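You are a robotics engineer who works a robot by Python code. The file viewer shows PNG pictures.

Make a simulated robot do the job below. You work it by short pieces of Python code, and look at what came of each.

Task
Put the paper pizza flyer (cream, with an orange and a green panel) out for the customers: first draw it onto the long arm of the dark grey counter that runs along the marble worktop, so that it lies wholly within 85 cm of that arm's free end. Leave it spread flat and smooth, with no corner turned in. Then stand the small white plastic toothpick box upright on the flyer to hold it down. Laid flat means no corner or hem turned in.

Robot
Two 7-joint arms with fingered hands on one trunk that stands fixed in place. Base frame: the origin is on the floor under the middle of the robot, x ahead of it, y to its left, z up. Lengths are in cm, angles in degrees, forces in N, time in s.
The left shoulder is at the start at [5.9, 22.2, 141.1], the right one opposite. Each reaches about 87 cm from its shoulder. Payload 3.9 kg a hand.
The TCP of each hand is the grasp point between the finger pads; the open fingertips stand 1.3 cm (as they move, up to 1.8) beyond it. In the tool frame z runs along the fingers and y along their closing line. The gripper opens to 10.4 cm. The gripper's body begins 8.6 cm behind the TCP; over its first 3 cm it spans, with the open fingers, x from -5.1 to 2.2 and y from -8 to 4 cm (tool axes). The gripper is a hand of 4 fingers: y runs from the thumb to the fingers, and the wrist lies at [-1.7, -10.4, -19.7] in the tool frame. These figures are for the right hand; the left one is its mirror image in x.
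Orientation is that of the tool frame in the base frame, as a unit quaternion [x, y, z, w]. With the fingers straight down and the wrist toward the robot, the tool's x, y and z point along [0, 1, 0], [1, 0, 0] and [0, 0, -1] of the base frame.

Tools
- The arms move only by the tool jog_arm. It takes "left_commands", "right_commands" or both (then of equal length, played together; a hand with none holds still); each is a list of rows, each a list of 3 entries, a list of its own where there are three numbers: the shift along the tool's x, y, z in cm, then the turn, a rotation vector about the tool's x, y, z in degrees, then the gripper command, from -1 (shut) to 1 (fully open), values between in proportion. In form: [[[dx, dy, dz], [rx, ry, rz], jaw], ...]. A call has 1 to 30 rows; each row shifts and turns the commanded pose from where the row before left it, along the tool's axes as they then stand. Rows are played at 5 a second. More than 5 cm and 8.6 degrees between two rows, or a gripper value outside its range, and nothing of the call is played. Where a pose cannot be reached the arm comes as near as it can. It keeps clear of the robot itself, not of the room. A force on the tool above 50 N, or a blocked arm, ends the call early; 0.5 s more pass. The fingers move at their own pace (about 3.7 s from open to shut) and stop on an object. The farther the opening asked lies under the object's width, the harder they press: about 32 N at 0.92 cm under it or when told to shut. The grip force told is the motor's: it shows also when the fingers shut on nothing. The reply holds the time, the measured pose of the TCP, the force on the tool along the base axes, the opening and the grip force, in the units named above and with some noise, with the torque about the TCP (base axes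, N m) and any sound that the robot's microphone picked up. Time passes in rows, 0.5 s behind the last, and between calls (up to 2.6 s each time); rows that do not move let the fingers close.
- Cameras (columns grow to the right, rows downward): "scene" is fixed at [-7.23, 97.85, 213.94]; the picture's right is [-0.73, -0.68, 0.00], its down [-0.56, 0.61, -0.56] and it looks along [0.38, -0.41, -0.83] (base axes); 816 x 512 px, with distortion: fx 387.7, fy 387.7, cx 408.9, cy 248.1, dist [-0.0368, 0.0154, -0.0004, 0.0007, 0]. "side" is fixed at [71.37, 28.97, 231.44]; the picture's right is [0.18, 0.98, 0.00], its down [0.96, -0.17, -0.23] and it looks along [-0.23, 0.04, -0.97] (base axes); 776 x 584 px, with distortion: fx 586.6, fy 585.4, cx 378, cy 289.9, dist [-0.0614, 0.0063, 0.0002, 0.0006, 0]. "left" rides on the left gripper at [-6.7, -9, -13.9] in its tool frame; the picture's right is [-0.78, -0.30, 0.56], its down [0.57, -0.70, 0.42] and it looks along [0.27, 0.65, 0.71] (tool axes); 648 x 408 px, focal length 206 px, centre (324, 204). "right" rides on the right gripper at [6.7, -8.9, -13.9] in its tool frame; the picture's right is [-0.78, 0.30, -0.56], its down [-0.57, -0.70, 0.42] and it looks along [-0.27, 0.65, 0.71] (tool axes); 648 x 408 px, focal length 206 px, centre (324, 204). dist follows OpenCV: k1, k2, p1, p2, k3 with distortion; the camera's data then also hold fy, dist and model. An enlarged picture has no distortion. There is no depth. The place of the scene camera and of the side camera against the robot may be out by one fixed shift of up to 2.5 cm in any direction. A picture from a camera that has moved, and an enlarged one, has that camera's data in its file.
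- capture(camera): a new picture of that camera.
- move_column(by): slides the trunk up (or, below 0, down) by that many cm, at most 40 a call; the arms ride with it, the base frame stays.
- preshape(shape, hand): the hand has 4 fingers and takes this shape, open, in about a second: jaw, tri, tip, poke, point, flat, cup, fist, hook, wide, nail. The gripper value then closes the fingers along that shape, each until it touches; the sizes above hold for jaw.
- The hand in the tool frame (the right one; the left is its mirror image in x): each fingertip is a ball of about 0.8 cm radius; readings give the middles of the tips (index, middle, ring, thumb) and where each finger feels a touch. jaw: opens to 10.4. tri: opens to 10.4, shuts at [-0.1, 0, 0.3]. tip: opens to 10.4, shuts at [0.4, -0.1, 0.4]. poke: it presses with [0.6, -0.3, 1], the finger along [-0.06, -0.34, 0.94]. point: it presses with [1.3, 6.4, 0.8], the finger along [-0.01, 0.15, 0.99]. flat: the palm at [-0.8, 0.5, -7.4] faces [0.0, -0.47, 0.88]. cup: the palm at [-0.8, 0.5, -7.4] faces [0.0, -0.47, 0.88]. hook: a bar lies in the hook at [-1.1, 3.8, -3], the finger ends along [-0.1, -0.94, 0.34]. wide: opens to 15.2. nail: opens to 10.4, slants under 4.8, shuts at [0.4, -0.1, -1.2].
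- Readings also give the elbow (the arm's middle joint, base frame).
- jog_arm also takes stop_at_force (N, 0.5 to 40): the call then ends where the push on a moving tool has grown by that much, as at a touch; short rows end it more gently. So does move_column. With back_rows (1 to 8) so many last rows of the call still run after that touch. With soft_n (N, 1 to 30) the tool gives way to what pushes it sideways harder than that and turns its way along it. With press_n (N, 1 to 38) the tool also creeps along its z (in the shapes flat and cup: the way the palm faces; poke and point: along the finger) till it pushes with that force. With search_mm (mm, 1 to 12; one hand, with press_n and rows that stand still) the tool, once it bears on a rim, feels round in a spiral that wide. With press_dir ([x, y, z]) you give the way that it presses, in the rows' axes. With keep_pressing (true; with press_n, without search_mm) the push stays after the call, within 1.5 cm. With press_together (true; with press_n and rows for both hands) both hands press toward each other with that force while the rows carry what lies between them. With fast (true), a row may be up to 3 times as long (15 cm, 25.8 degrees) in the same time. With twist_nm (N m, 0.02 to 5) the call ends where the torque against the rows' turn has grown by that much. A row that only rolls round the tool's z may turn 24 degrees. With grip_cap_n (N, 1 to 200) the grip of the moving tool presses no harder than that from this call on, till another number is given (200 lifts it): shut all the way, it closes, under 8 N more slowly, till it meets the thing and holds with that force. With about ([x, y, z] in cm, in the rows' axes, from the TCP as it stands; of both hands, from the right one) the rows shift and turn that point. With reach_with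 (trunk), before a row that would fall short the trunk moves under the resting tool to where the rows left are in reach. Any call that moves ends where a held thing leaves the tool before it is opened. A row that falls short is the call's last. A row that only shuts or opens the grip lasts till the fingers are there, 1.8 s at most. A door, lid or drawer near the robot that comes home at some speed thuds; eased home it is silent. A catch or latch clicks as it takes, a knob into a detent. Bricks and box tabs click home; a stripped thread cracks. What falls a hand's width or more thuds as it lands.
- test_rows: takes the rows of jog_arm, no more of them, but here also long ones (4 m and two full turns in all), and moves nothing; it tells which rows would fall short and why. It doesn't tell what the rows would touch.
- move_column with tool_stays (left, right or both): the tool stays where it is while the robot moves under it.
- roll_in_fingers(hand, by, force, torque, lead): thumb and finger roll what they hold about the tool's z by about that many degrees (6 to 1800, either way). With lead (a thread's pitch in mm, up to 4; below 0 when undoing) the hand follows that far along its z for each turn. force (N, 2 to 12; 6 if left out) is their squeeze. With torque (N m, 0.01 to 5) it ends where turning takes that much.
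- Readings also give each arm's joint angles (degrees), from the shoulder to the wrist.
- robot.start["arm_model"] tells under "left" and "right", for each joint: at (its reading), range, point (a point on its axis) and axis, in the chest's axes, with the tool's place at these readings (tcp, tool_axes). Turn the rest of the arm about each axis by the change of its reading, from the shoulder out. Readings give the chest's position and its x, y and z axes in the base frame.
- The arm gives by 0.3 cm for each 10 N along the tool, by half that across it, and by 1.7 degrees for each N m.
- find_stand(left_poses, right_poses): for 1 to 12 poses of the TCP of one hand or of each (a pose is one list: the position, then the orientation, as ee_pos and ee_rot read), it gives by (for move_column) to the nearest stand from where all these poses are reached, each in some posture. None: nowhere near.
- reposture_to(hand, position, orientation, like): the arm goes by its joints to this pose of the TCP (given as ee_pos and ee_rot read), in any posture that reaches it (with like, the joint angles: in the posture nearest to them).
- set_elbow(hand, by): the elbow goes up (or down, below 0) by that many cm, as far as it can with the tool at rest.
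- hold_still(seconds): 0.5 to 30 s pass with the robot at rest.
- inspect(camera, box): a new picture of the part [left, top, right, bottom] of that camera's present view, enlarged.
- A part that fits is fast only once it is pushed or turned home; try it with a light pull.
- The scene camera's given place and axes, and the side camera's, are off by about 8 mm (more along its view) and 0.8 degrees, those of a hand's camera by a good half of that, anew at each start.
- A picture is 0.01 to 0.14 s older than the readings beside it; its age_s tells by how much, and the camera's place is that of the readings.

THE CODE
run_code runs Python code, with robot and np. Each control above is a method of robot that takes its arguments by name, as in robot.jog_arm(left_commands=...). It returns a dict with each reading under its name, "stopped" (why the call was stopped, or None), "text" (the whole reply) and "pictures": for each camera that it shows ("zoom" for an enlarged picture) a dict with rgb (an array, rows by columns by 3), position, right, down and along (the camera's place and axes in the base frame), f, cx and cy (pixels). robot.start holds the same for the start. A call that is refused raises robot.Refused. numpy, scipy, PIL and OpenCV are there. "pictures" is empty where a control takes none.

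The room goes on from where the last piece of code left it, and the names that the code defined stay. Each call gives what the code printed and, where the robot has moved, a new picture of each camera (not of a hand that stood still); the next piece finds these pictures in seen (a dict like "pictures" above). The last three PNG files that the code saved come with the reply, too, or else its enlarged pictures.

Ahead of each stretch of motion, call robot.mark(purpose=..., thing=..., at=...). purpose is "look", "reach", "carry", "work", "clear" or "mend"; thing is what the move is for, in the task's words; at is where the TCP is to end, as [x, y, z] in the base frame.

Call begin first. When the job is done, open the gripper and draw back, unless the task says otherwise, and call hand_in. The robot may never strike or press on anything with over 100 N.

Request:
begin()

```text
The code runs in /workdir/runs/start0.
t: 0.0
left_ee_pos: [36.53, 42.11, 145.77]
left_ee_rot: [0.707, 0.707, 0.0, 0.0]
left_force: [0.7, 0.3, 0.6]
left_torque: [0.01, -0.02, 0.02]
left_width: 10.38
left_finger_force: 0.1
left_shape: jaw
left_fingertips: [[-1.19, 5.82, 0.3], [1.1, 6.02, 0.41], [3.49, 5.97, 0.08], [-0.04, -6.01, 0.07]]
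left_joint angles: [-31.2, 82.6, 78.1, 128.3, 100.9, -96.9, 26.9]
left_elbow: [1.64, 51.07, 141.24]
right_ee_pos: [49.98, 7.63, 143.24]
right_ee_rot: [0.706, 0.708, 0.0, 0.0]
right_force: [0.5, -0.6, -0.4]
right_torque: [0.02, 0.0, 0.01]
right_width: 10.35
right_finger_force: 0.1
right_shape: jaw
right_fingertips: [[1.08, 5.89, 0.31], [-1.1, 5.99, 0.4], [-3.53, 5.9, -0.01], [-0.04, -5.97, 0.05]]
right_joint angles: [113.7, 42.8, -70.0, 89.5, -96.7, 91.2, -108.6]
right_elbow: [33.26, -27.31, 158.0]
trunk travel left (down, up): [-86.1, 7.9]
chest position: [0.04, -0.04, 140.69]
chest axes: [[1.0, 0.0002, -0.0002], [-0.0002, 1.0, -0.0002], [0.0002, 0.0002, 1.0]]
at 0 s; pictures: scene, right, left, side
```

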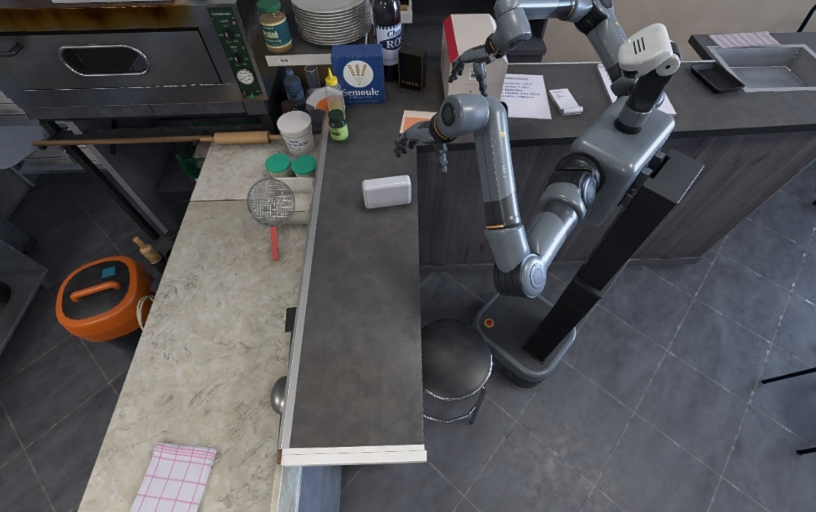

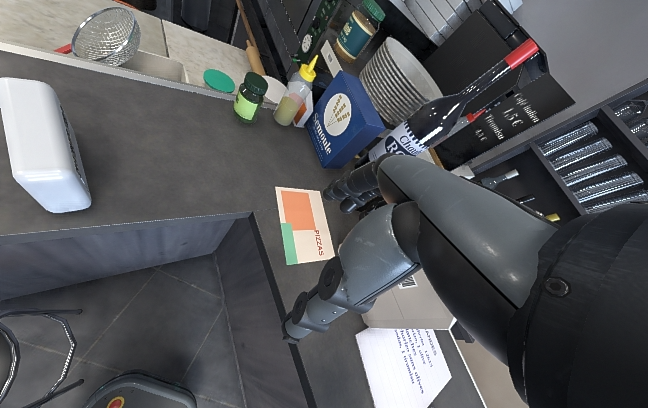

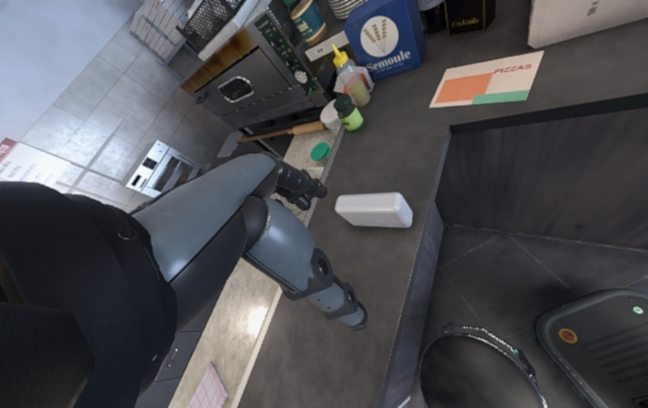

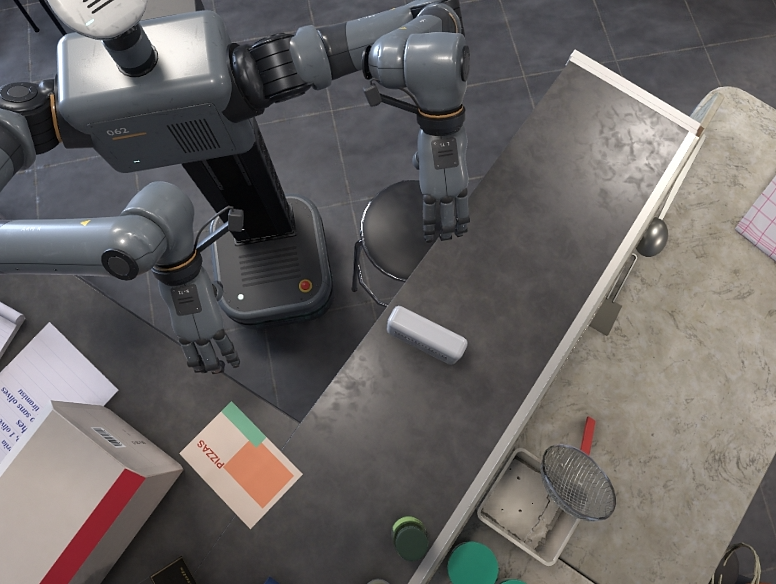

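```python
print(robot.start.keys())
for k,v in robot.start['pictures'].items():
    print(k,{a:(b if a!='rgb' else b.shape) for a,b in v.items()})
print(robot.start['arm_model'])
r=robot.inspect(camera='side',box=[160,380,330,550])
r2=robot.inspect(camera='side',box=[370,285,490,385])
r3=robot.inspect(camera='scene',box=[345,155,435,225])
```

```text
dict_keys(['stopped', 'text', 't', 'left_ee_pos', 'left_ee_rot', 'left_force', 'left_torque', 'left_width', 'left_finger_force', 'left_shape', 'left_fingertips', 'left_joint angles', 'left_elbow', 'right_ee_pos', 'right_ee_rot', 'right_force', 'right_torque', 'right_width', 'right_finger_force', 'right_shape', 'right_fingertips', 'right_joint angles', 'right_elbow', 'trunk travel left (down, up)', 'chest position', 'chest axes', 'pictures', 'arm_model'])
scene {'position': array([ -7.23,  97.85, 213.94]), 'right': array([-0.7338, -0.6794,  0.    ]), 'down': array([-0.5627,  0.6078, -0.5604]), 'along': array([ 0.3807, -0.4112, -0.8282]), 'f': 387.7, 'cx': 408.9, 'cy': 248.1, 'fy': 387.7, 'dist': array([-0.0368,  0.0154, -0.0004,  0.0007,  0.    ]), 'model': 'radial', 'age_s': 0.024, 'rgb': (512, 816, 3)}
right {'position': array([ 41.12,  14.31, 157.18]), 'right': array([ 0.2974, -0.7763,  0.5558]), 'down': array([-0.7008, -0.5728, -0.4251]), 'along': array([ 0.6484, -0.2631, -0.7144]), 'f': 206.0, 'cx': 324.0, 'cy': 204.0, 'age_s': 0.036, 'rgb': (408, 648, 3)}
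left {'position': array([ 27.56,  35.41, 159.62]), 'right': array([-0.2957, -0.7759, -0.5573]), 'down': array([-0.7009,  0.5726, -0.4254]), 'along': array([ 0.6491,  0.2648, -0.7131]), 'f': 206.0, 'cx': 324.0, 'cy': 204.0, 'age_s': 0.017, 'rgb': (408, 648, 3)}
side {'position': array([ 71.37,  28.97, 231.44]), 'right': array([0.1788, 0.9839, 0.    ]), 'down': array([ 0.9564, -0.1738, -0.2347]), 'along': array([-0.2309,  0.042 , -0.9721]), 'f': 586.6, 'cx': 378.0, 'cy': 289.9, 'fy': 585.4, 'dist': array([-0.0614,  0.0063,  0.0002,  0.0006,  0.    ]), 'model': 'radial', 'age_s': 0.038, 'rgb': (584, 776, 3)}
{'left': {'at': [-31.25, 82.56, 78.08, 128.33, 100.89, -96.92, 26.89], 'range': [[-66.0, 170.0], [-23.0, 147.0], [-147.0, 147.0], [2.0, 144.0], [-164.0, 164.0], [-115.0, 115.0], [-172.0, 172.0]], 'point': [[6.98, 15.33, 0.01], [5.91, 22.19, 0.3], [4.04, 30.64, -0.33], [1.56, 50.94, 0.44], [9.15, 48.67, 8.51], [26.08, 43.73, 24.76], [29.39, 43.73, 20.36]], 'axis': [[0.0, -0.9553, -0.2957], [0.855, 0.1534, -0.4954], [0.2162, -0.9737, 0.0716], [0.7392, 0.1153, -0.6636], [-0.6345, 0.4498, -0.6286], [-0.3616, -0.8915, -0.273], [-0.6018, -0.0005, 0.7987]], 'slides': [False, False, False, False, False, False, False], 'tcp': [36.53, 42.06, 5.1], 'tool_axes': [[0.0004, 1.0, 0.001], [1.0, -0.0004, 0.0], [0.0, 0.001, -1.0]]}, 'right': {'at': [113.73, 42.82, -70.04, 89.51, -96.74, 91.17, -108.61], 'range': [[-66.0, 170.0], [-23.0, 147.0], [-147.0, 147.0], [2.0, 144.0], [-164.0, 164.0], [-115.0, 115.0], [-172.0, 172.0]], 'point': [[6.98, -15.38, 0.01], [8.86, -21.48, 2.76], [16.02, -24.13, 6.87], [33.42, -27.5, 17.09], [38.52, -18.1, 20.77], [39.46, 5.82, 22.1], [42.77, 5.83, 17.7]], 'axis': [[0.0, -0.9554, 0.2954], [0.4025, -0.2704, -0.8746], [0.8253, -0.3062, 0.4745], [-0.5135, -0.0574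, 0.8562], [0.2419, 0.9476, 0.2086], [-0.7573, 0.3188, -0.57], [0.6015, 0.0008, -0.7988]], 'slides': [False, False, False, False, False, False, False], 'tcp': [49.9, 7.52, 2.44], 'tool_axes': [[-0.0007, 1.0, 0.0005], [1.0, 0.0007, -0.0003], [-0.0003, 0.0005, -1.0]]}}
at 0 s; pictures: 002_zoom.png, 003_zoom.png, 004_zoom.png
```

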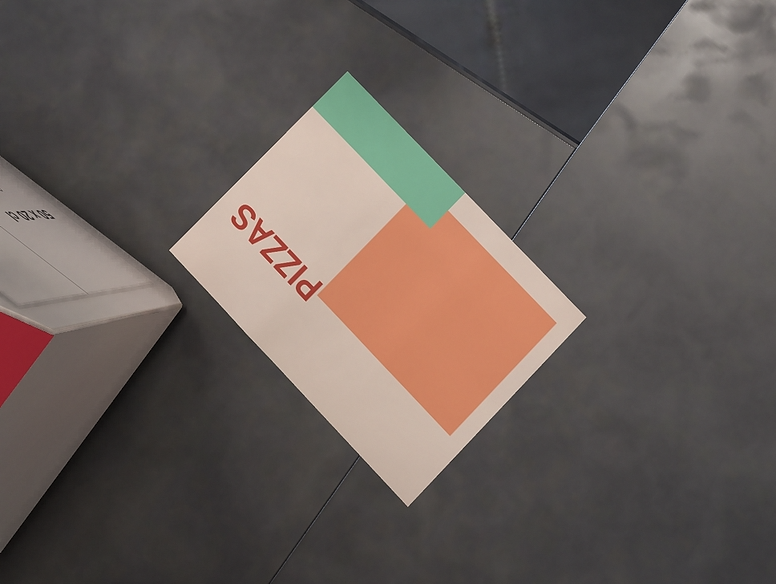

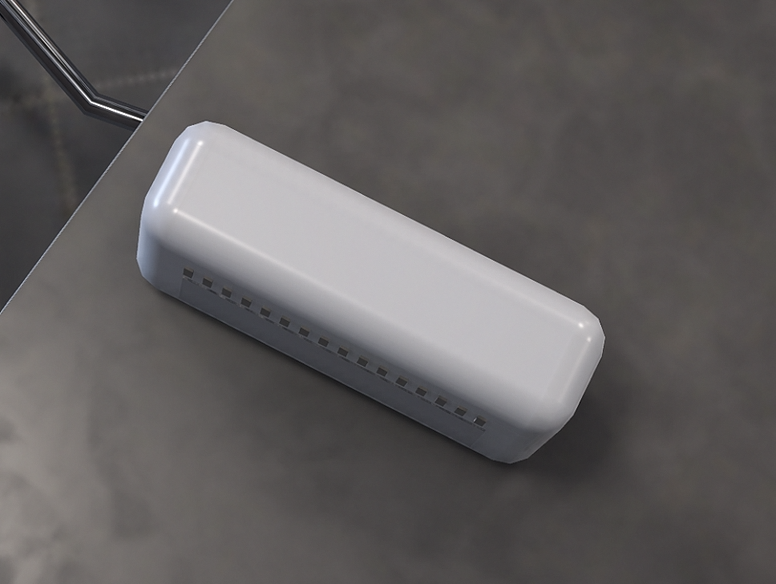

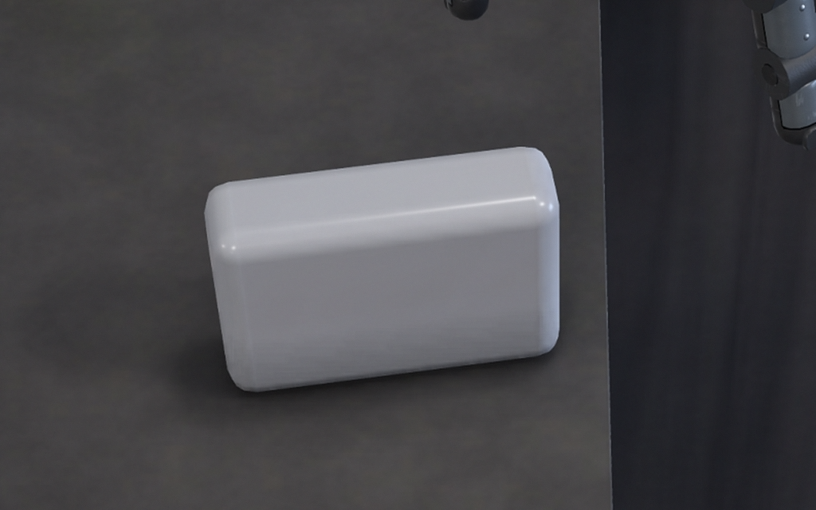

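```python
import cv2
from PIL import Image
from scipy.spatial.transform import Rotation as Rot
Z={'flyer_side':r['pictures']['zoom'],'box_side':r2['pictures']['zoom'],'box_scene':r3['pictures']['zoom']}
for k,v in Z.items(): print(k,{a:(b if a!='rgb' else b.shape) for a,b in v.items()})
P0=robot.start['pictures']
def ray(c,u,v):
    fy=c.get('fy',c['f'])
    if c.get('dist') is not None:
        K=np.array([[c['f'],0,c['cx']],[0,fy,c['cy']],[0,0,1.]])
        x,y=cv2.undistortPoints(np.array([[[u,v]]],float),K,np.array(c['dist'],float))[0,0]
    else:
        x=(u-c['cx'])/c['f'];y=(v-c['cy'])/fy
    d=np.array(c['along'])+x*np.array(c['right'])+y*np.array(c['down'])
    return np.array(c['position'],float),d/np.linalg.norm(d)
def onz(c,u,v,z):
    o,d=ray(c,u,v);return o+d*(z-o[2])/d[2]
def tri(obs):
    A=np.zeros((3,3));b=np.zeros(3);rs=[ray(*o) for o in obs]
    for o,d in rs:
        M=np.eye(3)-np.outer(d,d);A+=M;b+=M@o
    p=np.linalg.solve(A,b)
    return p,[round(float(np.linalg.norm(np.cross(p-o,d))),2) for o,d in rs]
def proj(c,p):
    q=np.array(p,float)-c['position'];z=q@c['along'];x=q@c['right']/z;y=q@c['down']/z
    if c.get('dist') is not None:
        k1,k2,p1,p2,k3=c['dist'];r2=x*x+y*y;f=1+k1*r2+k2*r2*r2+k3*r2**3
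        x,y=x*f+2*p1*x*y+p2*(r2+2*x*x),y*f+p1*(r2+2*y*y)+2*p2*x*y
    return np.array([c['cx']+c['f']*x,c['cy']+c.get('fy',c['f'])*y])
Z['flyer_right']=robot.inspect(camera='right',box=[240,170,370,280])['pictures']['zoom']
Z['flyer_left']=robot.inspect(camera='left',box=[415,35,560,140])['pictures']['zoom']
Z['box_right']=robot.inspect(camera='right',box=[0,60,160,230])['pictures']['zoom']
```

```text
flyer_side {'position': array([ 71.37,  28.97, 231.44]), 'right': array([0.1788, 0.9839, 0.    ]), 'down': array([ 0.9564, -0.1738, -0.2347]), 'along': array([-0.2309,  0.042 , -0.9721]), 'f': 1948.4, 'cx': 837.8, 'cy': -300.6, 'age_s': 0.038, 'rgb': (584, 776, 3)}
box_side {'position': array([ 71.37,  28.97, 231.44]), 'right': array([0.1788, 0.9839, 0.    ]), 'down': array([ 0.9564, -0.1738, -0.2347]), 'along': array([-0.2309,  0.042 , -0.9721]), 'f': 3404.8, 'cx': 85.1, 'cy': 28.4, 'age_s': 0.038, 'rgb': (584, 776, 3)}
box_scene {'position': array([ -7.23,  97.85, 213.94]), 'right': array([-0.7338, -0.6794,  0.    ]), 'down': array([-0.5627,  0.6078, -0.5604]), 'along': array([ 0.3807, -0.4112, -0.8282]), 'f': 2815.0, 'cx': 546.0, 'cy': 677.9, 'age_s': 0.024, 'rgb': (510, 816, 3)}
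at 0 s; pictures: 005_zoom.png, 006_zoom.png, 007_zoom.png
```

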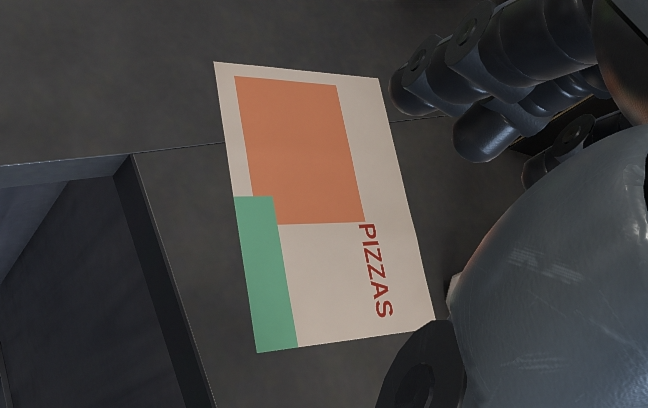

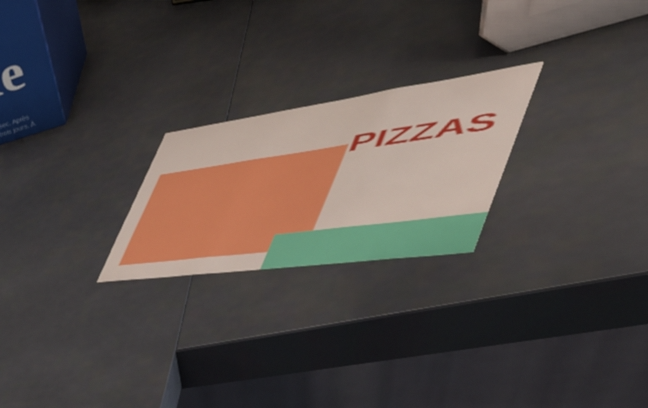

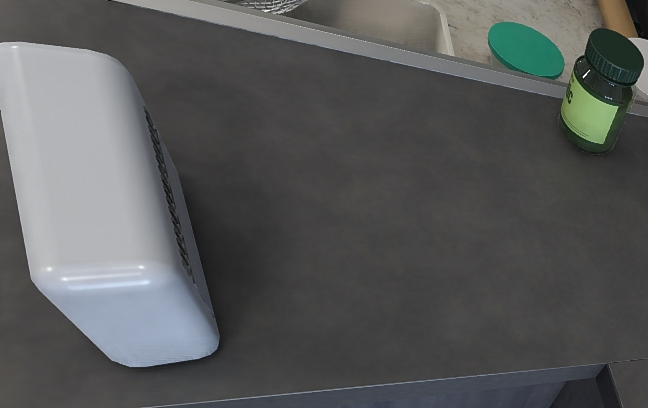

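```python
fs,fr,fl=Z['flyer_side'],Z['flyer_right'],Z['flyer_left']
pts={'green':[(fs,348,71),(fr,257,352.5),(fl,474.5,251.5)],
'orange_near':[(fs,586.5,317.5),(fr,214,61.5),(fl,97,282)],
'orange_far':[(fs,408,507),(fr,378,78),(fl,165.5,133)],
'pizza':[(fs,169,250),(fl,543.5,61.5)],
'inner':[(fs,578,146),(fr,132,154),(fl,177,350)]}
for k,o in pts.items():
    print(k,tri(o))
    if len(o)==3: print('   hands',tri(o[1:]),' s+r',tri(o[:2]),' s+l',tri([o[0],o[2]]))
Z['end_side']=robot.inspect(camera='side',box=[550,30,730,170])['pictures']['zoom']
Z['end_scene']=robot.inspect(camera='scene',box=[265,400,445,490])['pictures']['zoom']
Z['box_left']=robot.inspect(camera='left',box=[320,170,430,250])['pictures']['zoom']
```

```text
green (array([ 59.95748026,   0.35713774, 112.16301628]), [0.76, 0.3, 0.58])
   hands (array([ 59.08166428,   0.68370119, 113.49859394]), [0.02, 0.02])  s+r (array([ 60.21960253,   0.27797776, 110.8347578 ]), [0.4, 0.4])  s+l (array([ 60.06262102,   0.48475545, 112.38956577]), [0.65, 0.65])
orange_near (array([ 76.71538156,  12.4446419 , 112.17438181]), [0.63, 0.18, 0.73])
   hands (array([ 74.98668411,  12.59688241, 113.96727141]), [0.13, 0.13])  s+r (array([ 77.06281684,  12.73013268, 111.46082958]), [0.19, 0.19])  s+l (array([ 76.77213413,  12.3816841 , 112.23583321]), [0.67, 0.67])
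orange_far (array([ 85.13667741,   0.82190413, 112.33064876]), [0.68, 0.03, 0.68])
   hands (array([ 83.37814276,   1.26159917, 113.87158284]), [0.16, 0.16])  s+r (array([ 85.44238966,   1.03932807, 111.9407256 ]), [0.31, 0.31])  s+l (array([ 85.13824865,   0.82629829, 112.35698071]), [0.68, 0.68])
pizza (array([ 68.48513425, -11.10314352, 112.3632992 ]), [0.62, 0.62])
inner (array([ 66.87355443,  13.36241011, 112.12633679]), [0.7, 0.27, 0.74])
   hands (array([ 65.47860683,  13.4656463 , 113.94949406]), [0.08, 0.08])  s+r (array([ 67.22873435,  13.6259454 , 110.91621475]), [0.19, 0.19])  s+l (array([ 66.97523838,  13.32501728, 112.26493528]), [0.7, 0.7])
at 0 s; pictures: 008_zoom.png, 009_zoom.png, 010_zoom.png
```

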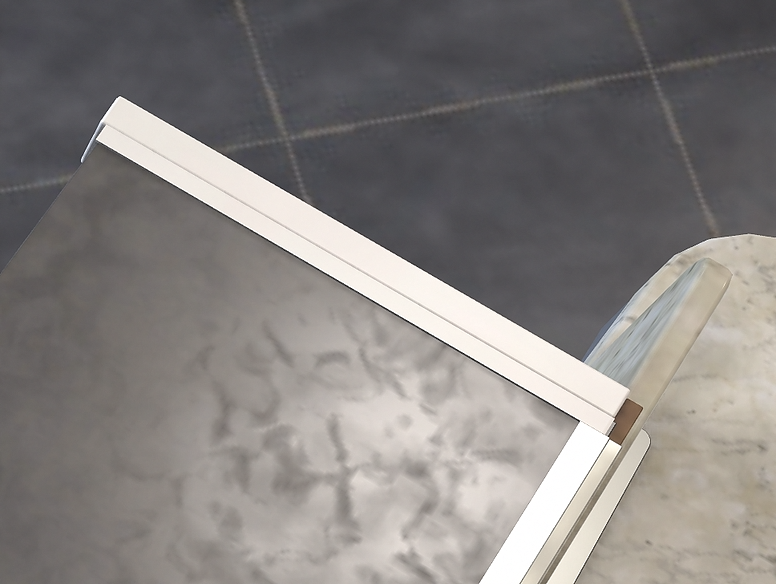

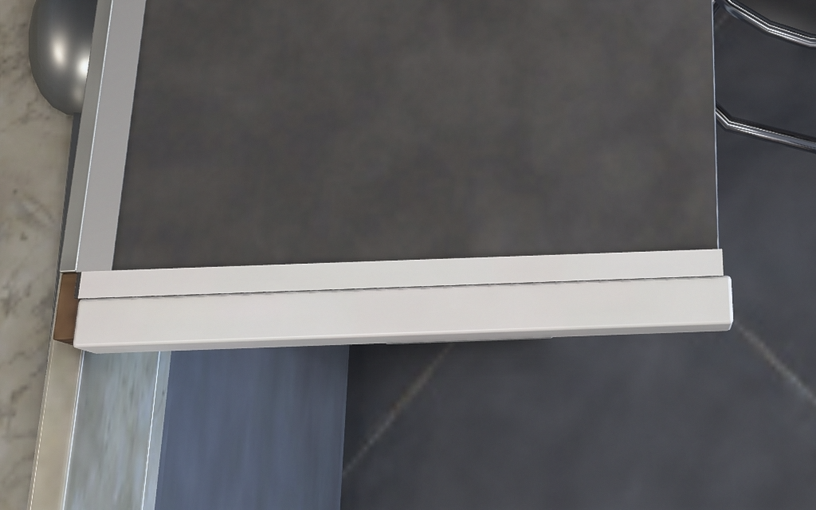

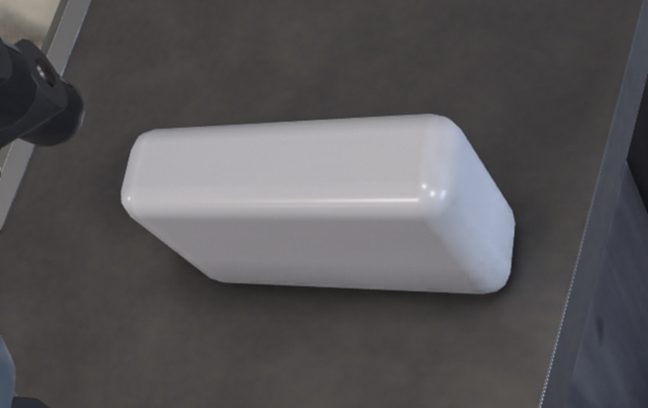

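```python
es,ec=Z['end_side'],Z['end_scene']
print(tri([(es,120,96),(ec,733,323)]))
print(tri([(es,629,391),(ec,75,346)]))
print(tri([(es,97,140),(ec,722,249)]))
print(tri([(es,643,406),(ec,53,340)]))
def ortho(c,z,xr,yr,s=6):
    xs=np.arange(xr[0],xr[1],1/s);ys=np.arange(yr[0],yr[1],1/s)
    Y,X=np.meshgrid(ys,xs)
    q=np.stack([X,Y,np.full_like(X,z)],-1)-c['position']
    zz=q@c['along'];x=q@c['right']/zz;y=q@c['down']/zz
    if c.get('dist') is not None:
        k1,k2,p1,p2,k3=c['dist'];r2=x*x+y*y;f=1+k1*r2+k2*r2*r2
        x,y=x*f+2*p1*x*y+p2*(r2+2*x*x),y*f+p1*(r2+2*y*y)+2*p2*x*y
    im=cv2.remap(np.ascontiguousarray(c['rgb']),(c['cx']+c['f']*x).astype('f4'),(c['cy']+c.get('fy',c['f'])*y).astype('f4'),cv2.INTER_LINEAR)
    for gx in range(int(np.ceil(xr[0]/10)*10),int(xr[1]),10):
        v=int((gx-xr[0])*s);cv2.line(im,(0,v),(im.shape[1],v),(0,255,255),1);cv2.putText(im,'x%d'%gx,(2,v+12),0,0.4,(255,255,0))
    for gy in range(int(np.ceil(yr[0]/10)*10),int(yr[1]),10):
        u=int((gy-yr[0])*s);cv2.line(im,(u,0),(u,im.shape[0]),(0,255,255),1);cv2.putText(im,'y%d'%gy,(u+2,24),0,0.4,(255,255,0))
    return im
Image.fromarray(ortho(P0['side'],112,(-20,110),(-30,110))).save('o1.png')
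Image.fromarray(ortho(P0['scene'],112,(-20,110),(-30,110))).save('o2.png')
```

```text
(array([ -4.15812792,  88.72644878, 115.56104925]), [0.03, 0.03])
(array([ 19.13976256, 111.6750069 , 115.62944538]), [0.05, 0.05])
(array([ -1.55227585,  86.63510734, 115.6491351 ]), [0.04, 0.04])
(array([ 20.14939481, 112.24117836, 115.55816224]), [0.01, 0.01])
at 0 s; pictures: o1.png, o2.png
```

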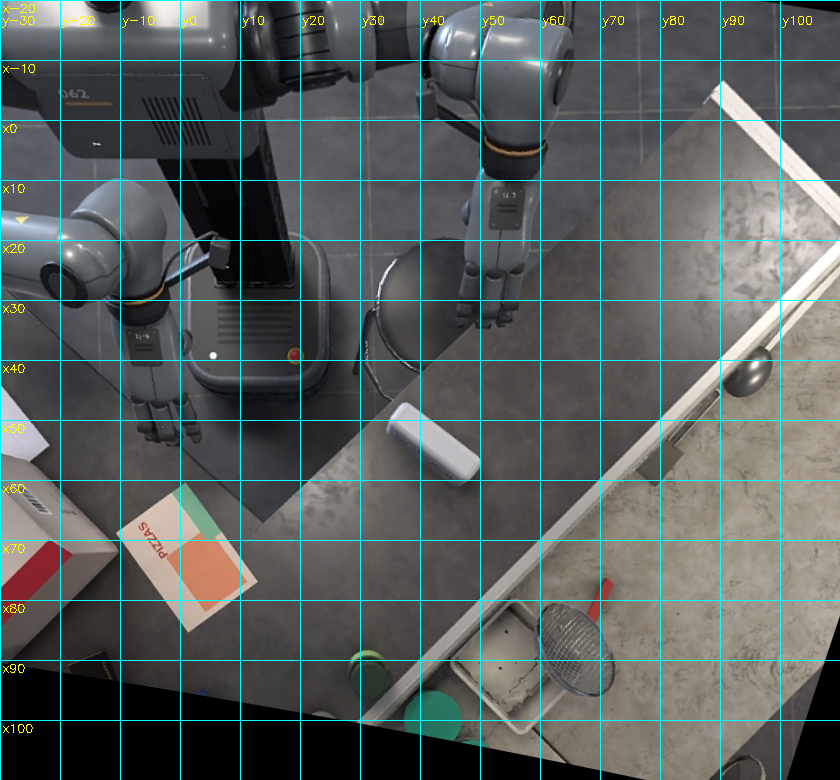

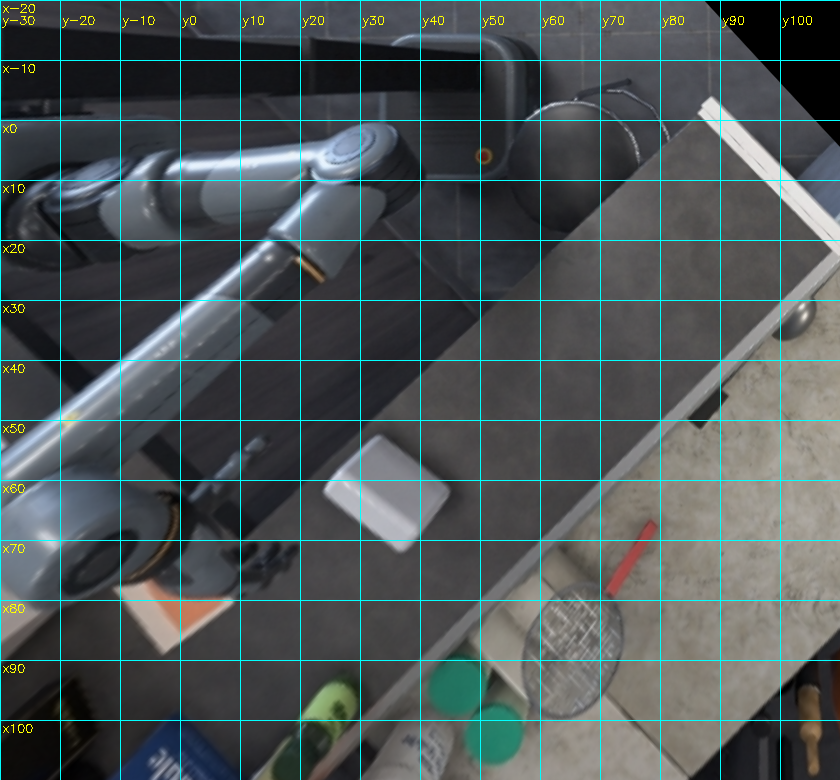

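```python
def zoom(cam,u,v,w,h=None):
    h=h or w
    return robot.inspect(camera=cam,box=[int(u-w/2),int(v-h/2),int(u+w/2),int(v+h/2)])['pictures']['zoom']
Z['stop_side']=zoom('side',306,286,90,70)
Z['stop_scene']=zoom('scene',489,323,100,60)
Z['stop_left']=zoom('left',590,322,110,70)
```

```text
at 0 s; pictures: 011_zoom.png, 012_zoom.png, 013_zoom.png
```

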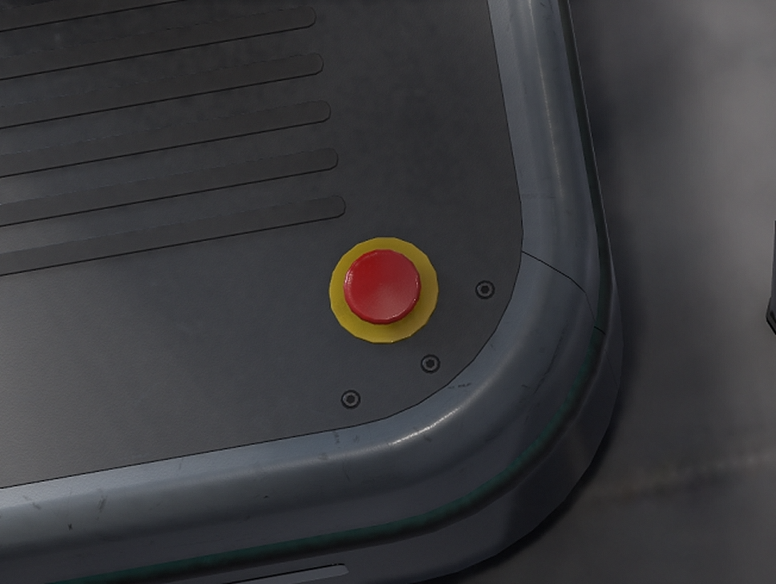

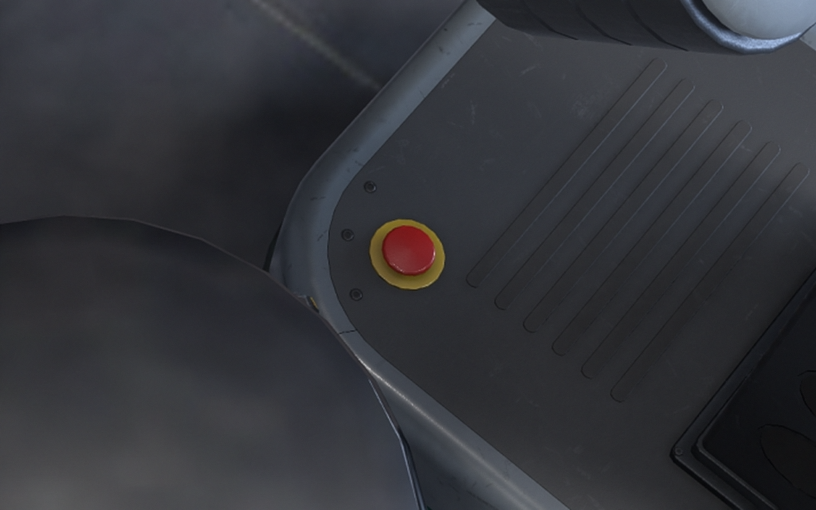

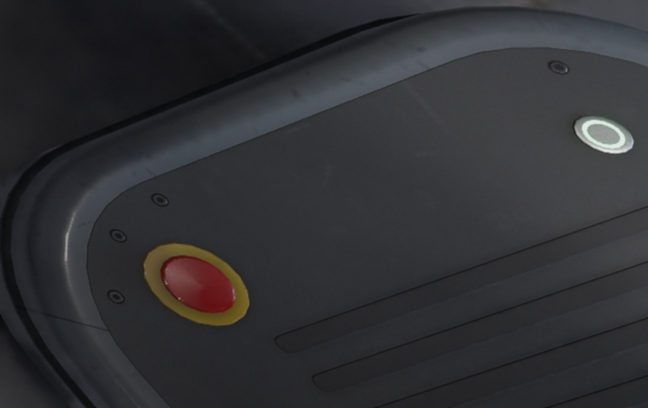

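```python
Z['pap_side']=zoom('side',120,360,240,180)
Z['pap_scene']=zoom('scene',475,110,180,112)
Z['pap_right']=zoom('right',400,355,160,100)
```

```text
at 0 s; pictures: 014_zoom.png, 015_zoom.png, 016_zoom.png
```

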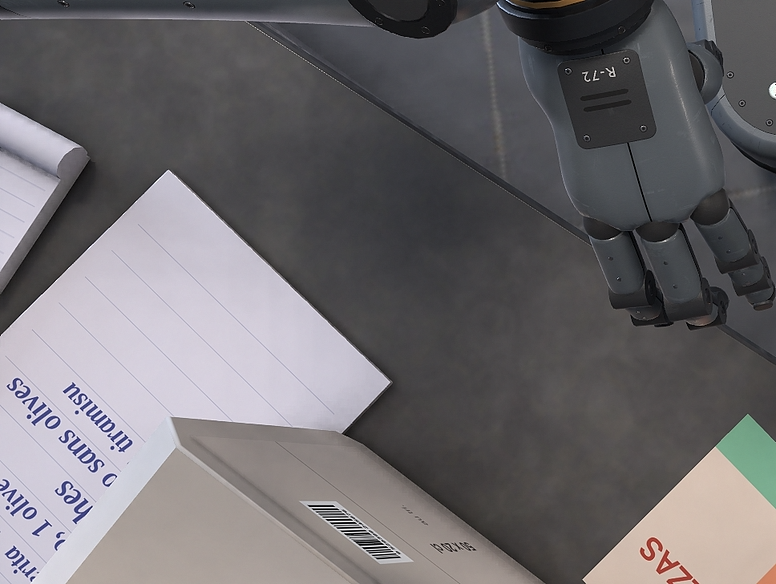

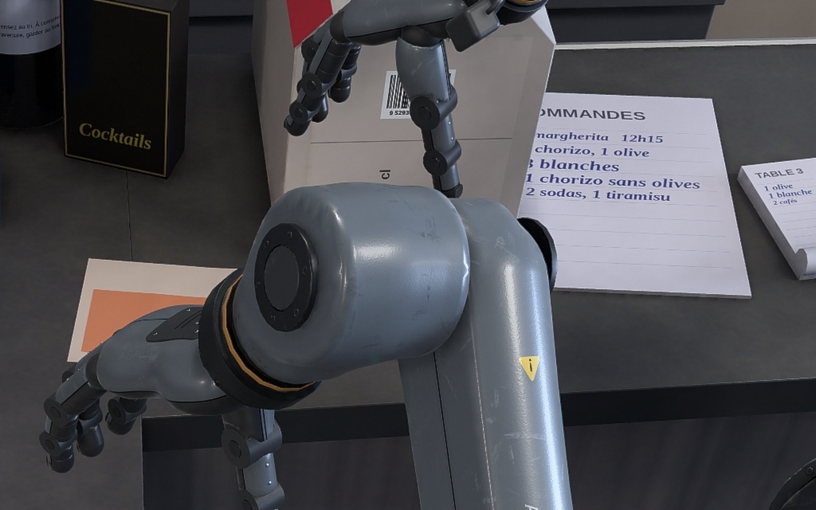

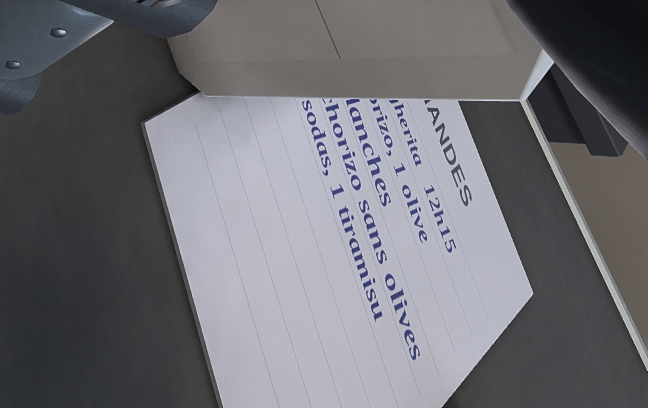

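```python
Z['jar_scene']=zoom('scene',330,110,220,140)
Z['jar_left']=zoom('left',365,95,250,160)
Z['jar_right']=zoom('right',290,110,200,126)
```

```text
at 0 s; pictures: 017_zoom.png, 018_zoom.png, 019_zoom.png
```

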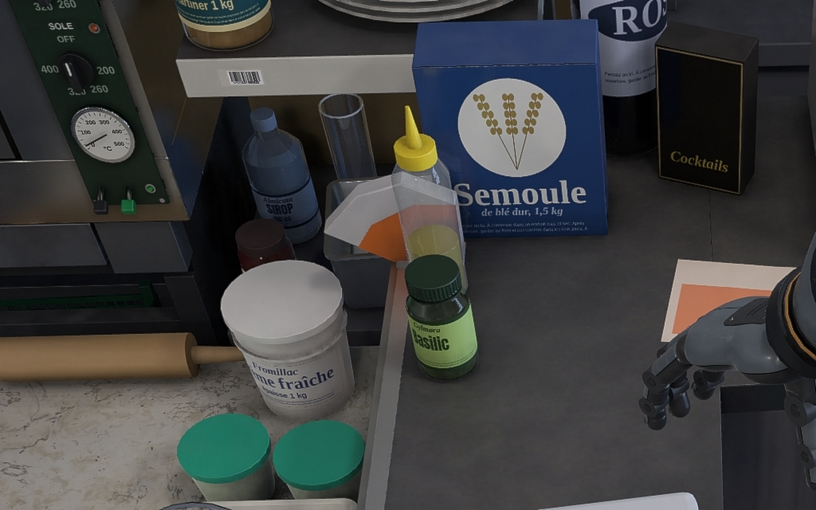

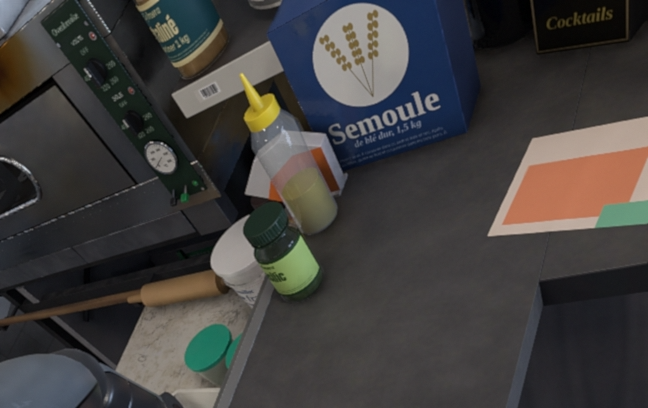

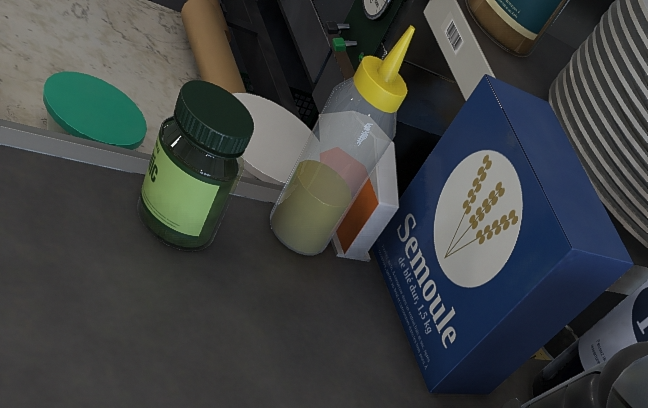

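```python
from scipy.optimize import least_squares
obs={
'green':[('flyer_side',348,71),('flyer_right',257,352.5),('flyer_left',474.5,251.5)],
'orange_near':[('flyer_side',586.5,317.5),('flyer_right',214,61.5),('flyer_left',97,282),('pap_scene',67,361)],
'orange_far':[('flyer_side',408,507),('flyer_right',378,78),('flyer_left',165.5,133),('pap_scene',89,258.5)],
'pizza':[('flyer_side',169,250),('flyer_left',543.5,61.5)],
'inner':[('flyer_side',578,146),('flyer_right',132,154),('flyer_left',177,350),('pap_scene',141,419)],
'e1':[('end_side',120,96),('end_scene',733,323)],
'e2':[('end_side',629,391),('end_scene',75,346)],
'e3':[('end_side',97,140),('end_scene',722,249)],
'e4':[('end_side',643,406),('end_scene',53,340)],
's1':[('stop_side',350.5,399),('stop_scene',370,187),('stop_left',160,200)],
's3':[('stop_side',485,289.5),('stop_scene',356,294.5),('stop_left',116,297)],
'p1':[('pap_side',168.5,170),('pap_scene',751,296)],
'p2':[('pap_side',391,382),('pap_right',144,123)],
'p3':[('pap_scene',712,98.5),('pap_right',533,294)],
'tip':[('jar_scene',407,106),('jar_left',242,74),('jar_right',412,27)],
'wheat':[('jar_scene',517.5,170),('jar_left',372.5,96),('jar_right',445,258)],
'sem':[('jar_scene',607.5,234),('jar_left',467,132),('jar_right',430,392)],
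'shelf':[('jar_scene',177,59),('jar_left',172,95)],
}
cams=['scene','side','left','right']
def corr(c,dp,dr):
    R=Rot.from_rotvec(np.radians(dr)).as_matrix();d=dict(c)
    d['position']=np.array(c['position'])+dp
    for k in('right','down','along'): d[k]=R@np.array(c[k])
    return d
names=list(obs)
x0=np.concatenate([np.zeros(27)]+[tri([(Z[a],u,v) for a,u,v in obs[n]])[0] for n in names])
def camcorr(x,name):
    i=cams.index(name);dp=x[6*i:6*i+3].copy()
    if i<2: dp+=x[24:27]
    return dp,x[6*i+3:6*i+6]
def res(x,H=None):
    r=[]
    for i,n in enumerate(cams):
        r+=list(x[6*i:6*i+3]/(0.55 if i<2 else 0.28))+list(x[6*i+3:6*i+6]/(0.5 if i<2 else 0.28))
    r+=list(x[24:27]/1.0)
    for j,n in enumerate(names):
        p=x[27+3*j:30+3*j]
        for a,u,v in obs[n]:
            c=corr(Z[a],*camcorr(x,a.split('_')[1]));r+=list((proj(c,p)-[u,v])/1.2)
    zs=np.array([x[27+3*j+2] for j in range(5)]);r+=list((zs-(zs.mean() if H is None else H))/0.08)
    return np.array(r)
s=least_squares(res,x0);XB=s.x
print(s.cost,np.round(XB[:24].reshape(4,6),2),XB[24:27])
C=np.linalg.inv(s.jac.T@s.jac)
PT={n:XB[27+3*j:30+3*j] for j,n in enumerate(names)}
for j,n in enumerate(names): print(n,np.round(PT[n],2),np.round(np.sqrt(np.diag(C))[27+3*j:30+3*j],2))
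for a,b in[('green','orange_near'),('orange_near','orange_far'),('orange_far','pizza'),('pizza','green')]:print(np.linalg.norm(PT[a]-PT[b]))
```

```text
9.952082066329282 [[-0.26 -0.17 -0.27  0.39  0.05  0.3 ]
 [-0.24 -0.14 -0.07  0.09 -0.1  -0.08]
 [-0.12  0.24  0.37 -0.21  0.1   0.02]
 [ 0.24 -0.15 -0.28  0.03  0.09 -0.2 ]] [-1.6406918  -1.03191465 -1.13243729]
green [ 58.95   0.69 113.84] [0.3  0.31 0.39]
orange_near [ 75.16  12.4  113.84] [0.37 0.28 0.39]
orange_far [ 83.38   1.07 113.86] [0.42 0.33 0.39]
pizza [ 67.19 -10.64 113.85] [0.35 0.37 0.39]
inner [ 65.64  13.31 113.82] [0.32 0.27 0.38]
e1 [ -6.11  88.15 113.74] [0.45 0.51 0.49]
e2 [ 17.23 111.34 113.67] [0.43 0.62 0.51]
e3 [ -3.49  86.06 113.82] [0.43 0.5  0.48]
e4 [ 18.24 111.92 113.58] [0.43 0.62 0.51]
s1 [19.48  9.4  25.14] [0.43 0.46 1.06]
s3 [15.72 15.88 25.14] [0.43 0.44 1.05]
p1 [ 36.75 -34.4  114.18] [0.31 0.5  0.44]
p2 [ 52.97 -21.27 114.15] [0.3  0.46 0.48]
p3 [ 55.2  -57.2  114.51] [0.49 1.23 0.82]
tip [ 98.86  22.78 135.4 ] [0.52 0.29 0.32]
wheat [ 98.72  10.2  122.59] [0.58 0.34 0.41]
sem [ 92.21   3.5  114.1 ] [0.57 0.38 0.48]
shelf [133.83  27.74 128.71] [0.91 0.43 0.5 ]
19.99747364966134
13.987140888894574
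19.98200202457734
14.010670222857758
at 0 s; pictures: none, as the robot has not moved
```

```python
H=113.8
def fix(c,name): return corr(c,*camcorr(XB,name))
sil={
'box_side':[(205,121),(222,124),(587,306),(600,320),(606,339),(603,357),(573,417),(531,456),(513,463),(494,461),(158,291),(144,279),(137,262),(140,218),(146,195),(178,137),(190,126)],
'box_scene':[(226,182),(520,147),(534,148),(545,156),(551,169),(559,205),(559,339),(554,350),(542,356),(250,391),(238,388),(229,375),(225,360),(205,213),(207,197),(214,187)],
'box_left':[(152,129),(432,113),(448,117),(460,128),(513,212),(515,225),(511,275),(503,289),(488,294),(224,282),(212,277),(130,215),(121,200),(122,187),(131,148),(140,134)],
'box_right':[(18,42),(92,51),(112,57),(128,72),(178,172),(219,335),(217,349),(205,357),(135,367),(115,362),(36,288),(30,272),(2,115)]}
from scipy.spatial import ConvexHull
def boxres(x):
    cx,cy,yaw,L,W,Hh,rad=x
    R=Rot.from_euler('z',yaw,degrees=True).as_matrix();c0=np.array([cx,cy,H+Hh/2]);he=np.array([L,W,Hh])/2-rad
    r=[]
    for k,p in sil.items():
        c=fix(Z[k],k.split('_')[1]);ds=[ray(c,*q)[1] for q in p];o=c['position']
        n=len(ds)
        for i in range(n if k!='box_right' else n-1):
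            nn=np.cross(ds[i],ds[(i+1)%n]);nn/=np.linalg.norm(nn)
            if nn@np.mean(ds,0)>0: nn=-nn
            r.append(nn@(c0-o)+np.abs(nn@R)@he+rad)
    return np.array(r)
sb=least_squares(boxres,[53,41,52,14,5,10,1.0]);BOX=sb.x
print(np.round(BOX,2),np.round(np.abs(sb.fun).max(),2))
# counter edges
sd=fix(P0['side'],'side');sc=fix(P0['scene'],'scene')
e=[onz(fix(Z['flyer_side'],'side'),578,146,H),onz(fix(Z['flyer_side'],'side'),686,0,H),onz(fix(Z['box_side'],'side'),0,313,H),onz(fix(Z['box_side'],'side'),234,0,H),onz(fix(ec,'scene'),714,0,H),onz(fix(ec,'scene'),718,249,H)]
print(np.round(e,2))
O=PT['inner'].copy();O[2]=0
U=e[-1]-e[0];U[2]=0;U/=np.linalg.norm(U);V=np.array([U[1],-U[0],0])
print(U,V,np.degrees(np.arctan2(V[1],V[0])))
def uv(p): return np.round([(np.array(p)-O)@U,(np.array(p)-O)@V],2)
def xyz(u,v,z): return O+u*U+v*V+np.array([0,0,z])
print([uv(p) for p in e])
for n in names: print(n,uv(PT[n]))
print('box',uv([BOX[0],BOX[1],0]))
print('far edge',uv(onz(fix(ec,'scene'),112,270,H)),uv(onz(fix(Z['jar_scene'],'scene'),386,509,H)))
print('jar foot',[uv(onz(fix(Z['jar_scene'],'scene'),*q,H)) for q in[(478,357),(448,381),(418,360)]])
print('carton',uv(onz(fix(fs,'side'),182,308,H)))
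```

```text
[53.81 40.2  52.13 15.12  4.41 10.24  1.17] 0.17
[[ 65.64  13.34 113.8 ]
 [ 58.45  20.89 113.8 ]
 [ 51.45  28.33 113.8 ]
 [ 41.98  38.39 113.8 ]
 [  5.04  77.19 113.8 ]
 [ -3.35  86.2  113.8 ]]
[-0.68752098  0.72616452  0.        ] [0.72616452 0.68752098 0.        ] 43.4341917690167
[array([0.02, 0.02]), array([10.44, -0.  ]), array([20.66,  0.03]), array([34.47,  0.06]), array([88.05, -0.09]), array([1.0036e+02, 2.0000e-02])]
green [ -4.57 -13.53]
orange_near [-7.21  6.29]
orange_far [-21.08   4.47]
pizza [-18.46 -15.34]
inner [0. 0.]
e1 [103.68  -0.64]
e2 [104.47  32.24]
e3 [100.36  -0.18]
e4 [104.19  33.38]
s1 [ 28.89 -36.2 ]
s3 [ 36.18 -34.48]
p1 [-14.79 -53.78]
p2 [-16.4  -32.98]
p3 [-44.03 -56.05]
tip [-15.96  30.64]
wheat [-25.01  21.89]
sem [-25.4   12.55]
shelf [-36.41  59.44]
box [27.66  9.9 ]
far edge [101.12  30.91] [17.03 32.93]
jar foot [array([-4.96, 25.74]), array([-1.24, 28.58]), array([-4.55, 32.08])]
carton [-20.46 -12.68]
at 0 s; pictures: none, as the robot has not moved
```

```python
from scipy.spatial.transform import Slerp
R0=Rot.from_matrix(np.array([[0,1,0],[1,0,0],[0,0,-1.]]).T)
def ori(yaw,pitch=0,roll=0):
    return Rot.from_euler('z',yaw,degrees=True)*Rot.from_euler('x',roll,degrees=True)*Rot.from_euler('y',-pitch,degrees=True)*R0
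ST=dict(robot.start)
def cur(h): return np.array(ST[h+'_ee_pos'],float),Rot.from_quat(ST[h+'_ee_rot'])
def rows(start,poses,jaw):
    p,R=start;out=[]
    js=jaw if hasattr(jaw,'__len__') else [jaw]*len(poses)
    for (q,Q),j in zip(poses,js):
        out.append([[float(a) for a in R.inv().apply(q-p)],[float(a) for a in np.degrees((R.inv()*Q).as_rotvec())],float(j)]);p,R=q,Q
    return out
def line(a,b,n,ease=False):
    t=np.arange(1,n+1)/n
    if ease: t=t*t*(3-2*t)
    S=Slerp([0,1],Rot.concatenate([a[1],b[1]]))
    return [(a[0]+(b[0]-a[0])*k,S(k)) for k in t]
def pl(p): return [float(a) for a in list(p[0])+list(p[1].as_quat())]
FC=np.mean([PT[n] for n in names[:4]],0);FA=PT['orange_near']-PT['green'];FA[2]=0;FA/=np.linalg.norm(FA);FB=np.array([-FA[1],FA[0],0])
print(FC,np.degrees(np.arctan2(FA[1],FA[0])))
TIP=np.array([-1.1,10.5,-1.9])
def tippose(p,R): return (np.array(p)-R.apply(TIP),R)
for yaw0,pitch in[(46,0),(46,6),(40,6),(50,6)]:
  for a in (1,3):
    c0=FC+a*FA+2*FB;c0[2]=H+0.8
    A=tippose(c0,ori(yaw0,pitch));M=tippose(xyz(-1,12+a,H+0.8),ori(yaw0+4,pitch));B=tippose(xyz(34,13.5+a,H+0.8),ori(yaw0+7.6,pitch))
    ps=line(cur('right'),A,8)+line(A,M,5)+line(M,B,12)
    t=robot.test_rows(right_commands=rows(cur('right'),ps,1))
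    print(yaw0,pitch,a,t['text'])
    print(robot.find_stand(right_poses=[pl(A),pl(M),pl(B)])['text'])
G=(np.array([BOX[0],BOX[1],120.8]),ori(BOX[2]-90));G1=(G[0]+[0,0,9],G[1]);W=(xyz(56,13.5,126),ori(43.4-90));D=(xyz(32,13.5,120.8),ori(43.4-90))
print(robot.test_rows(left_commands=rows(cur('left'),line(cur('left'),G1,8)+line(G1,G,3)+line(G,W,8)+line(W,D,6),1))['text'])
```

```text
[ 71.16998358   0.87878235 113.84709442] 35.8334773514625
46 0 1 right hand would fall short: row 8, 10, 11, 12, 13 (row 8: joint 7 at its end (1 is at the shoulder); short by 3.5 cm and 5.0 degrees; no clear posture reaches the last pose from here; it does with the tool turned by [15.0, 2.0, 0.0] degrees about the base axes; with reach_with the robot looks for a place from which the rows are in reach)
right fingertips at the last pose, as now bent (base frame): [[48.2, 45.6, 112.4], [50.1, 44.3, 112.3], [52.0, 42.8, 112.7], [42.1, 35.3, 112.6]]
by: None
46 0 3 right hand would fall short: row 8, 9, 10, 11, 12, 13 (row 8: joint 7 at its end (1 is at the shoulder); short by 4.0 cm and 5.0 degrees; no clear posture reaches the last pose from here; it does with the tool turned by [30.0, 4.0, 0.0] degrees about the base axes; with reach_with the robot looks for a place from which the rows are in reach)
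right fingertips at the last pose, as now bent (base frame): [[49.7, 46.9, 112.4], [51.6, 45.6, 112.3], [53.4, 44.1, 112.7], [43.5, 36.7, 112.6]]
by: None
46 6 1 right hand would fall short: row 8, 10, 11, 12, 13 (row 8: joint 7 at its end (1 is at the shoulder); short by 2.3 cm and 4.0 degrees; no clear posture reaches the last pose from here; it does with the tool turned by [15.0, 2.0, 1.0] degrees about the base axes; with reach_with the robot looks for a place from which the rows are in reach)
right fingertips at the last pose, as now bent (base frame): [[48.4, 45.7, 111.9], [50.3, 44.5, 111.8], [52.1, 42.9, 112.2], [42.3, 35.5, 110.9]]
by: None
46 6 3 right hand would fall short: row 8, 9, 10, 11, 12, 13 (row 8: joint 7 at its end (1 is at the shoulder); short by 3.6 cm and 5.0 degrees; no clear posture reaches the last pose from here; it does with the tool turned by [12.0, -9.0, 0.0] degrees about the base axes; with reach_with the robot looks for a place from which the rows are in reach)
right fingertips at the last pose, as now bent (base frame): [[49.8, 47.1, 111.9], [51.8, 45.9, 111.8], [53.6, 44.3, 112.2], [43.8, 36.9, 110.9]]
by: None
40 6 1 right hand would fall short: row 12, 13 (row 12: joint 7 at its end (1 is at the shoulder); short by 2.0 cm and 1.0 degrees; no clear posture reaches the last pose from here; it does with the tool turned by [30.0, 1.0, 2.0] degrees about the base axes; with reach_with the robot looks for a place from which the rows are in reach)
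right fingertips at the last pose, as now bent (base frame): [[48.1, 46.2, 111.9], [49.9, 44.7, 111.8], [51.5, 43.0, 112.2], [41.0, 36.7, 110.8]]
by: None
40 6 3 right hand would fall short: row 11, 12, 13 (row 11: joint 7 at its end (1 is at the shoulder); short by 3.4 cm and 1.0 degrees; no clear posture reaches the last pose from here; it does with the tool turned by [30.0, 1.0, 2.0] degrees about the base axes; with reach_with the robot looks for a place from which the rows are in reach)
right fingertips at the last pose, as now bent (base frame): [[49.6, 47.6, 111.9], [51.3, 46.1, 111.8], [53.0, 44.4, 112.2], [42.5, 38.0, 110.8]]
by: None
50 6 1 right hand would fall short: row 7, 8, 9, 10, 11, 12, 13 (row 7: joint 7 at its end (1 is at the shoulder); short by 1.0 cm and 1.0 degrees; the last pose is in reach with the trunk moved by -10.0 cm; with reach_with the robot looks for a place from which the rows are in reach)
right fingertips at the last pose, as now bent (base frame): [[48.5, 45.4, 111.9], [50.5, 44.3, 111.9], [52.5, 42.9, 112.2], [43.1, 34.8, 110.9]]
by: -10.0
50 6 3 right hand would fall short: row 7, 8, 9, 10, 11, 12, 13 (row 7: joint 7 at its end (1 is at the shoulder); short by 1.5 cm and 2.0 degrees; no clear posture reaches the last pose from here; it does with the tool turned by [25.0, -16.0, 0.0] degrees about the base axes; with reach_with the robot looks for a place from which the rows are in reach)
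right fingertips at the last pose, as now bent (base frame): [[50.0, 46.8, 111.9], [52.0, 45.7, 111.8], [53.9, 44.3, 112.2], [44.6, 36.2, 110.9]]
by: None
every row is in reach
left fingertips at the last pose, as now bent (base frame): [[56.6, 40.7, 120.5], [58.4, 42.2, 120.4], [60.1, 43.9, 120.8], [49.3, 50.2, 120.8]]
at 0 s; pictures: scene, side
```

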